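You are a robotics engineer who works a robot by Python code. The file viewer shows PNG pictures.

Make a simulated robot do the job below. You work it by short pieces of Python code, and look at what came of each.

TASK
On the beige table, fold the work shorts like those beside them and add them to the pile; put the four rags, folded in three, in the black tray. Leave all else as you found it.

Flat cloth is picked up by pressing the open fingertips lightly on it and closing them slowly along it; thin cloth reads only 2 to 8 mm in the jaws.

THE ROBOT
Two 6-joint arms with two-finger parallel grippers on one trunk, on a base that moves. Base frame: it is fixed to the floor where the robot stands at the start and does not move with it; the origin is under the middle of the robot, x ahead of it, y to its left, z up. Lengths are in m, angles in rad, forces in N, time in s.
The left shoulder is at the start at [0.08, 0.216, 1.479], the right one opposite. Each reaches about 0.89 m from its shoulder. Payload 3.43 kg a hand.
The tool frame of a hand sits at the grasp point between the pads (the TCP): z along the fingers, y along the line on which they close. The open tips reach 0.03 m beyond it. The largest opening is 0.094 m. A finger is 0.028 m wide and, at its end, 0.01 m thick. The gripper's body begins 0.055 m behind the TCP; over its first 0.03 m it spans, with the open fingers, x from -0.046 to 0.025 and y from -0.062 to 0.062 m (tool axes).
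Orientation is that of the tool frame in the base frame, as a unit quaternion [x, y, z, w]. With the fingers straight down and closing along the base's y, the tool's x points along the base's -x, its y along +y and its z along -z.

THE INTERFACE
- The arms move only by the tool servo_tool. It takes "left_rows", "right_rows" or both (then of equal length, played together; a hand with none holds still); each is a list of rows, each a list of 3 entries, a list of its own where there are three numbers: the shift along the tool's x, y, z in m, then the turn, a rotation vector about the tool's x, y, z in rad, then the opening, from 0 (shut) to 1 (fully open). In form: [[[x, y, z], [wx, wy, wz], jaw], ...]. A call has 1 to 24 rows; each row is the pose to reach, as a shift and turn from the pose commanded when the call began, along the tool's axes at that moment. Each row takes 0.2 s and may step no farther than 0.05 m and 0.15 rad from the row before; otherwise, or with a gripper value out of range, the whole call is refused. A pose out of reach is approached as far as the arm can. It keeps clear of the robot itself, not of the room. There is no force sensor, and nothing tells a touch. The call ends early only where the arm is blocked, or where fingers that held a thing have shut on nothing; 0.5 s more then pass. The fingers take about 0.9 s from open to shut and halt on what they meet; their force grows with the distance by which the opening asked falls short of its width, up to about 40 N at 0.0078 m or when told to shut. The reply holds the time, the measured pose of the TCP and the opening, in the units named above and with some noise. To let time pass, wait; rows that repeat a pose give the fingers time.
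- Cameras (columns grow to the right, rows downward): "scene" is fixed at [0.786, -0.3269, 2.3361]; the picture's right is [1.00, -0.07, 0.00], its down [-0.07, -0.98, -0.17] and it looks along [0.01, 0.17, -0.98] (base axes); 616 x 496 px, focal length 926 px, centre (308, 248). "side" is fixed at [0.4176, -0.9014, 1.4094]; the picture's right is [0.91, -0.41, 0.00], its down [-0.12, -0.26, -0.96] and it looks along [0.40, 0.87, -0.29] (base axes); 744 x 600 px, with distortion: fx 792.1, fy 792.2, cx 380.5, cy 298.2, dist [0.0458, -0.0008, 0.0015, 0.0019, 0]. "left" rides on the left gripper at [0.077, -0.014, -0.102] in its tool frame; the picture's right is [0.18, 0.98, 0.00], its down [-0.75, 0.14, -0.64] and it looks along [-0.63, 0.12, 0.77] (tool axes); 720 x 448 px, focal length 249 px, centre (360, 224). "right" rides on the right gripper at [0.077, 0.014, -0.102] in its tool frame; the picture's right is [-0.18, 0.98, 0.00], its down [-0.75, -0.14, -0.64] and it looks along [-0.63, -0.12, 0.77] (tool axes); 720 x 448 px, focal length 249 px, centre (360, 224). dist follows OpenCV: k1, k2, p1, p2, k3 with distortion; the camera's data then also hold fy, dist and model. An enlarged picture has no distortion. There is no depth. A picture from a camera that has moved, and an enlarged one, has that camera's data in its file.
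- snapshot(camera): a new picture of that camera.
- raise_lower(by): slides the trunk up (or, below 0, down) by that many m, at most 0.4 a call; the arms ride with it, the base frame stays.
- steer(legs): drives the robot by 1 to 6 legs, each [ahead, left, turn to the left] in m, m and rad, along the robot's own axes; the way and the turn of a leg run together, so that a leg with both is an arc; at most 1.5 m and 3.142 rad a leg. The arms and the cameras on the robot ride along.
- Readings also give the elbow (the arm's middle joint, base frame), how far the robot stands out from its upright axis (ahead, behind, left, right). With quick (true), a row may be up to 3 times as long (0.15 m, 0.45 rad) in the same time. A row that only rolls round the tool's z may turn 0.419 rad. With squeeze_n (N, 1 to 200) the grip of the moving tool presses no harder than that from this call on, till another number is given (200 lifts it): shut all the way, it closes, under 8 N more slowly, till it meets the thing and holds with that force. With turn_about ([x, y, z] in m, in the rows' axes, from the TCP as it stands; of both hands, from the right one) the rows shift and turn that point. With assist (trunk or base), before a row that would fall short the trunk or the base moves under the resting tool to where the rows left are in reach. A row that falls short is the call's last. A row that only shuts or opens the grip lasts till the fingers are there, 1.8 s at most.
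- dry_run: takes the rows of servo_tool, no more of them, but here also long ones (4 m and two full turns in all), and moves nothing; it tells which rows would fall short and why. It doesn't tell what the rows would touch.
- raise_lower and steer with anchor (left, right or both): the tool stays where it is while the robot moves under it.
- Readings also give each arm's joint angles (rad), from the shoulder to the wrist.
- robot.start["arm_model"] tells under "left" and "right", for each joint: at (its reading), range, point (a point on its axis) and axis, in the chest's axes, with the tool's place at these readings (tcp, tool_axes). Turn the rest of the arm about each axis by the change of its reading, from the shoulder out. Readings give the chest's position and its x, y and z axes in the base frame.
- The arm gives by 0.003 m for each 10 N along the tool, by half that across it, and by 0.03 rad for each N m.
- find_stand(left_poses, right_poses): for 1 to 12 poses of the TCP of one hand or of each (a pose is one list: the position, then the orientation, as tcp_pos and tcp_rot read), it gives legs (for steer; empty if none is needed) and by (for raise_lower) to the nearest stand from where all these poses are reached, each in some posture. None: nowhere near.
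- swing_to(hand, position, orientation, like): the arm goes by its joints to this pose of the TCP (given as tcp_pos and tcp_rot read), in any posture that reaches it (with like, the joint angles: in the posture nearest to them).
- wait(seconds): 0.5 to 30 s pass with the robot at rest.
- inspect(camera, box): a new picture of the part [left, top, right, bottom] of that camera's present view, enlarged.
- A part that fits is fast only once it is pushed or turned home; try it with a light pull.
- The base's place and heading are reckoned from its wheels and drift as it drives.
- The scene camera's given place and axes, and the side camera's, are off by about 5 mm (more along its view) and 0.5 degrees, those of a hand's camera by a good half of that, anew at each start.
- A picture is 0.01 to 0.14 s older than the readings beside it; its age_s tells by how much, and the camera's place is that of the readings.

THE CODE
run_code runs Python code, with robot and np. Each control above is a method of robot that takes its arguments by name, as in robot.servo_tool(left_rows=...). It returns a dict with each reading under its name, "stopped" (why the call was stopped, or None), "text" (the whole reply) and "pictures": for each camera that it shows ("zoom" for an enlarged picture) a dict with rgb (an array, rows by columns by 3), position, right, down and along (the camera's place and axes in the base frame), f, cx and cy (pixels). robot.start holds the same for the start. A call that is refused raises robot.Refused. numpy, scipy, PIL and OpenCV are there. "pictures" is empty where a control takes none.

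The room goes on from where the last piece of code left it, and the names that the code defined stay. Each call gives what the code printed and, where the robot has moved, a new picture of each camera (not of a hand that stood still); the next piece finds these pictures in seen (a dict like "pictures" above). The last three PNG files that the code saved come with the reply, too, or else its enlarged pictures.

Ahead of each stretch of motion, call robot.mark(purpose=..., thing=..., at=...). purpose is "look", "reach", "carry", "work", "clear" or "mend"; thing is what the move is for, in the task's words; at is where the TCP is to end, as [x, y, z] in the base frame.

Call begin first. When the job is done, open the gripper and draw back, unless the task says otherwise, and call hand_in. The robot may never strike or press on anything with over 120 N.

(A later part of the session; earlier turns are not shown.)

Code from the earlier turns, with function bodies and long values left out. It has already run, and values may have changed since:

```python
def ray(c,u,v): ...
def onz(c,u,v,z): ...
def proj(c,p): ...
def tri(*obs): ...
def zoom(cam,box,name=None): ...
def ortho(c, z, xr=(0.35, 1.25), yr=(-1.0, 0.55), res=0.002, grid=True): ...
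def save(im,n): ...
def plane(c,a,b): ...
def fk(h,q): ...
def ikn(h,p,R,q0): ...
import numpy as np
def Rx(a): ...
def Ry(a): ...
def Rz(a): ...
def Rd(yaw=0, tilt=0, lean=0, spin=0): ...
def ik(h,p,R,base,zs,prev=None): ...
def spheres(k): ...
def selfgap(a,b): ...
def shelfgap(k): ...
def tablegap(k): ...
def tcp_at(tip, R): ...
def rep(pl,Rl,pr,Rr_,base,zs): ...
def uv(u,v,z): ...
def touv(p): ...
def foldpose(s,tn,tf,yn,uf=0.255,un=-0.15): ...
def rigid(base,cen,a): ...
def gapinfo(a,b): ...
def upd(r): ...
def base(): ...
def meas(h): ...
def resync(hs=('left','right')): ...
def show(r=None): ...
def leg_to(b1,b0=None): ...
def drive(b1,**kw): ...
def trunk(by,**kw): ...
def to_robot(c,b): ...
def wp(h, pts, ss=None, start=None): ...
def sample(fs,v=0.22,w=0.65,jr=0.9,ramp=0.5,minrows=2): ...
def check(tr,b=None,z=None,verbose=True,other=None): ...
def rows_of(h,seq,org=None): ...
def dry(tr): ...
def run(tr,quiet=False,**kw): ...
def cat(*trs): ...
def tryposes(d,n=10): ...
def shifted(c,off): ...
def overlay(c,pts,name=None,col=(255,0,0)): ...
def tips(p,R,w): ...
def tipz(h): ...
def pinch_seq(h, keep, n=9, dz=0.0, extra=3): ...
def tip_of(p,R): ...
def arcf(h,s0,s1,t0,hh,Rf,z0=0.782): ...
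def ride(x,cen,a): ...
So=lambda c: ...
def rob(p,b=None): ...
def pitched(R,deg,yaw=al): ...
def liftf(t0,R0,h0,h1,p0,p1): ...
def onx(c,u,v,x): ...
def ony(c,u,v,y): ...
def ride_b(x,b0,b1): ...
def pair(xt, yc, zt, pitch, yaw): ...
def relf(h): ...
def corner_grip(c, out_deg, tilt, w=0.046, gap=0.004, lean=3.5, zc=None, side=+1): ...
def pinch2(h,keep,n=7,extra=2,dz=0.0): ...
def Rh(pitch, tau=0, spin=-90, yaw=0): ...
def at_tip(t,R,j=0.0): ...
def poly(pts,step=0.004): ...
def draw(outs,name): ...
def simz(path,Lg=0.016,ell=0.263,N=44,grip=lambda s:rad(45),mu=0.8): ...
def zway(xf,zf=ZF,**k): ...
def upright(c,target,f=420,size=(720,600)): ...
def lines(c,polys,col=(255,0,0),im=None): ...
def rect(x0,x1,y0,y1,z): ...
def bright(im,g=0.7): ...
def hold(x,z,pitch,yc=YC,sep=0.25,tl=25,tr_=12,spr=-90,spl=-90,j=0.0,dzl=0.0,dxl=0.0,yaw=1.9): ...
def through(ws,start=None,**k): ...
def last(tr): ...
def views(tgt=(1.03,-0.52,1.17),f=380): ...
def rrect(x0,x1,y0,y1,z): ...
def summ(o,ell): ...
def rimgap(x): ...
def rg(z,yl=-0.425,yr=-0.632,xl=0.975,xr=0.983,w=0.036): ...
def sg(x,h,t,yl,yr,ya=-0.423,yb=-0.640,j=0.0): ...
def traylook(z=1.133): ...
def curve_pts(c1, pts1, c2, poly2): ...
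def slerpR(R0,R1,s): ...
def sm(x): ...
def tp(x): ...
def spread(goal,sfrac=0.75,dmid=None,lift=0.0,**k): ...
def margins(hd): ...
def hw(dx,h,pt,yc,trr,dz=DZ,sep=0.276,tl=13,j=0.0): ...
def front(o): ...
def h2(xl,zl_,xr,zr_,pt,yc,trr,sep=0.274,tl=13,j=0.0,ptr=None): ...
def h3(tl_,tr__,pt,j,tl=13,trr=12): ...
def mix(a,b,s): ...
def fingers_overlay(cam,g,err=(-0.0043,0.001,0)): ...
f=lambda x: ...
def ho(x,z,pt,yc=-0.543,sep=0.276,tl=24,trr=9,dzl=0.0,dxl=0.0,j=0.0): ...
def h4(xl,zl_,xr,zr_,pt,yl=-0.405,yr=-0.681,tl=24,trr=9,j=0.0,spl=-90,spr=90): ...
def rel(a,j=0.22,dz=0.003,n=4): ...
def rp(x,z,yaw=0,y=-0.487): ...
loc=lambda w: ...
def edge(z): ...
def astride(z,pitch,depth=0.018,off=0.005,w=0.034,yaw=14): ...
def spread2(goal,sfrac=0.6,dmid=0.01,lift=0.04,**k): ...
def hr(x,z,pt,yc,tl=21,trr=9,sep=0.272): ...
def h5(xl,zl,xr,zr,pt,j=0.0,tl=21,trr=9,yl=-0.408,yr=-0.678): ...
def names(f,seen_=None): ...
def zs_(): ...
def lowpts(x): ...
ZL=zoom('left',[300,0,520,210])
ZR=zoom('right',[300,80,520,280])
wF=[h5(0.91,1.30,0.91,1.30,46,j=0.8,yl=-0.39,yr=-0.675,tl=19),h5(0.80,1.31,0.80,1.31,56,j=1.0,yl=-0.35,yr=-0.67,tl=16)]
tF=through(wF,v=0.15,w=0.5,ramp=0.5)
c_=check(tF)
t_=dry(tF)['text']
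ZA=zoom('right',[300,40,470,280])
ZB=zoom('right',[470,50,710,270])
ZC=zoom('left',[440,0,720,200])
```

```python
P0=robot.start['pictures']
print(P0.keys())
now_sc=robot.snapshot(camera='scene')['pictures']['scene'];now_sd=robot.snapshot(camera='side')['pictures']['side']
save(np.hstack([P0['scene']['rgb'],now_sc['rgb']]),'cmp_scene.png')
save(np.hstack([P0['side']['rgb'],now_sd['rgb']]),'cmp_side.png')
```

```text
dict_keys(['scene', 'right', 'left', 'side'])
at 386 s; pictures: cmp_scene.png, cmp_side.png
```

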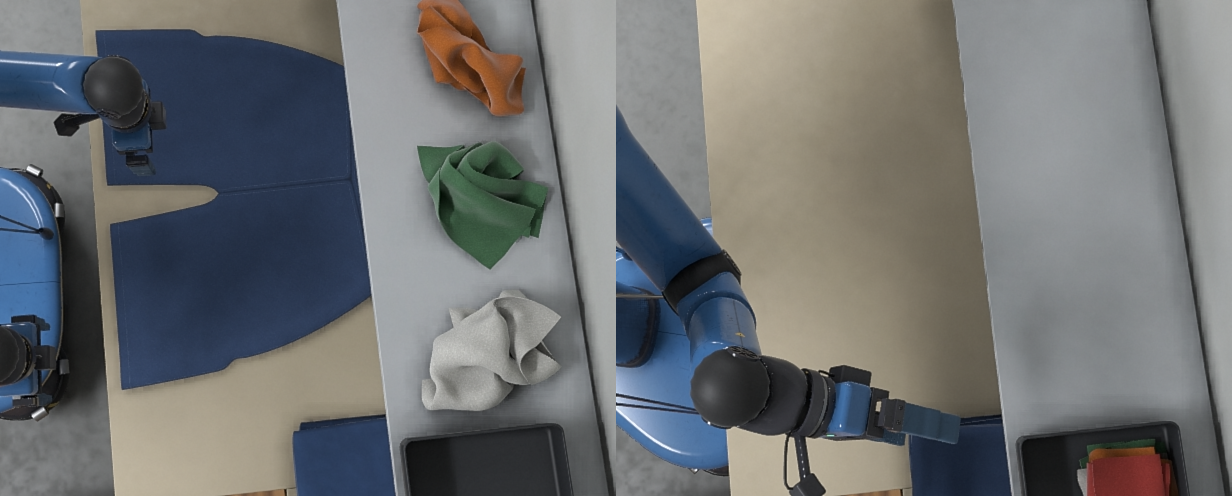

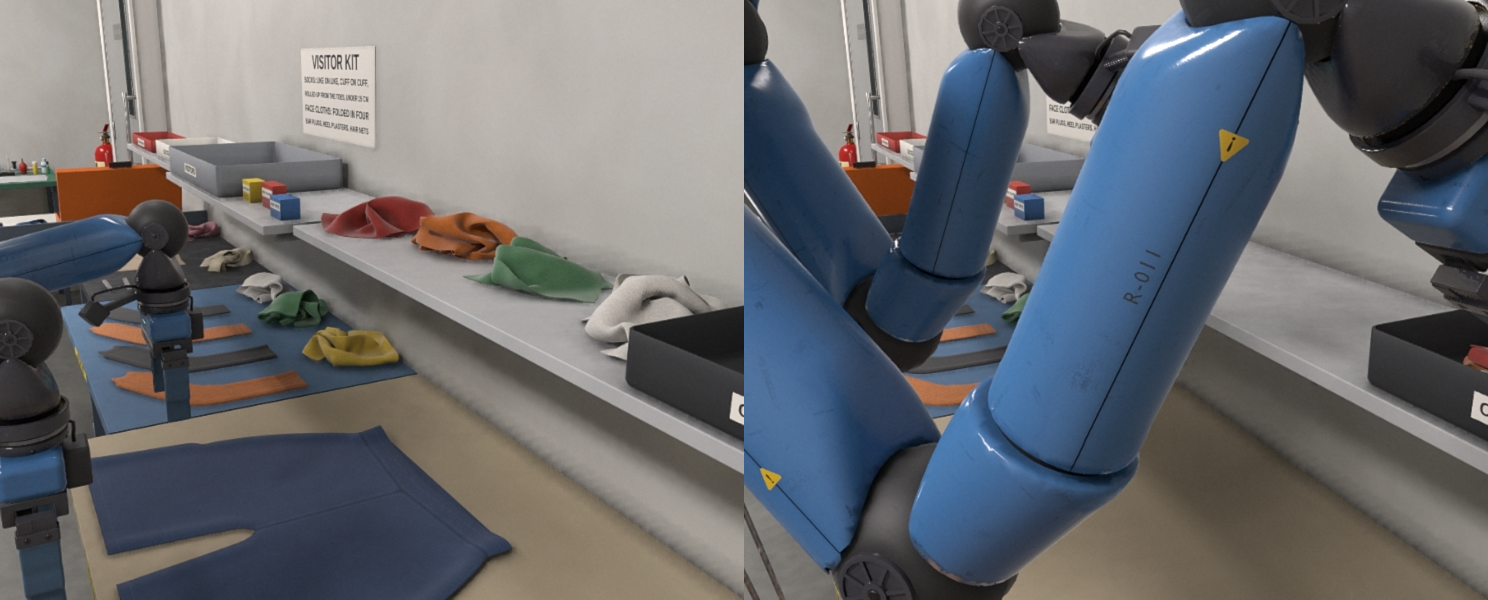

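Request:
hand_in()

```text
Handed in.
```

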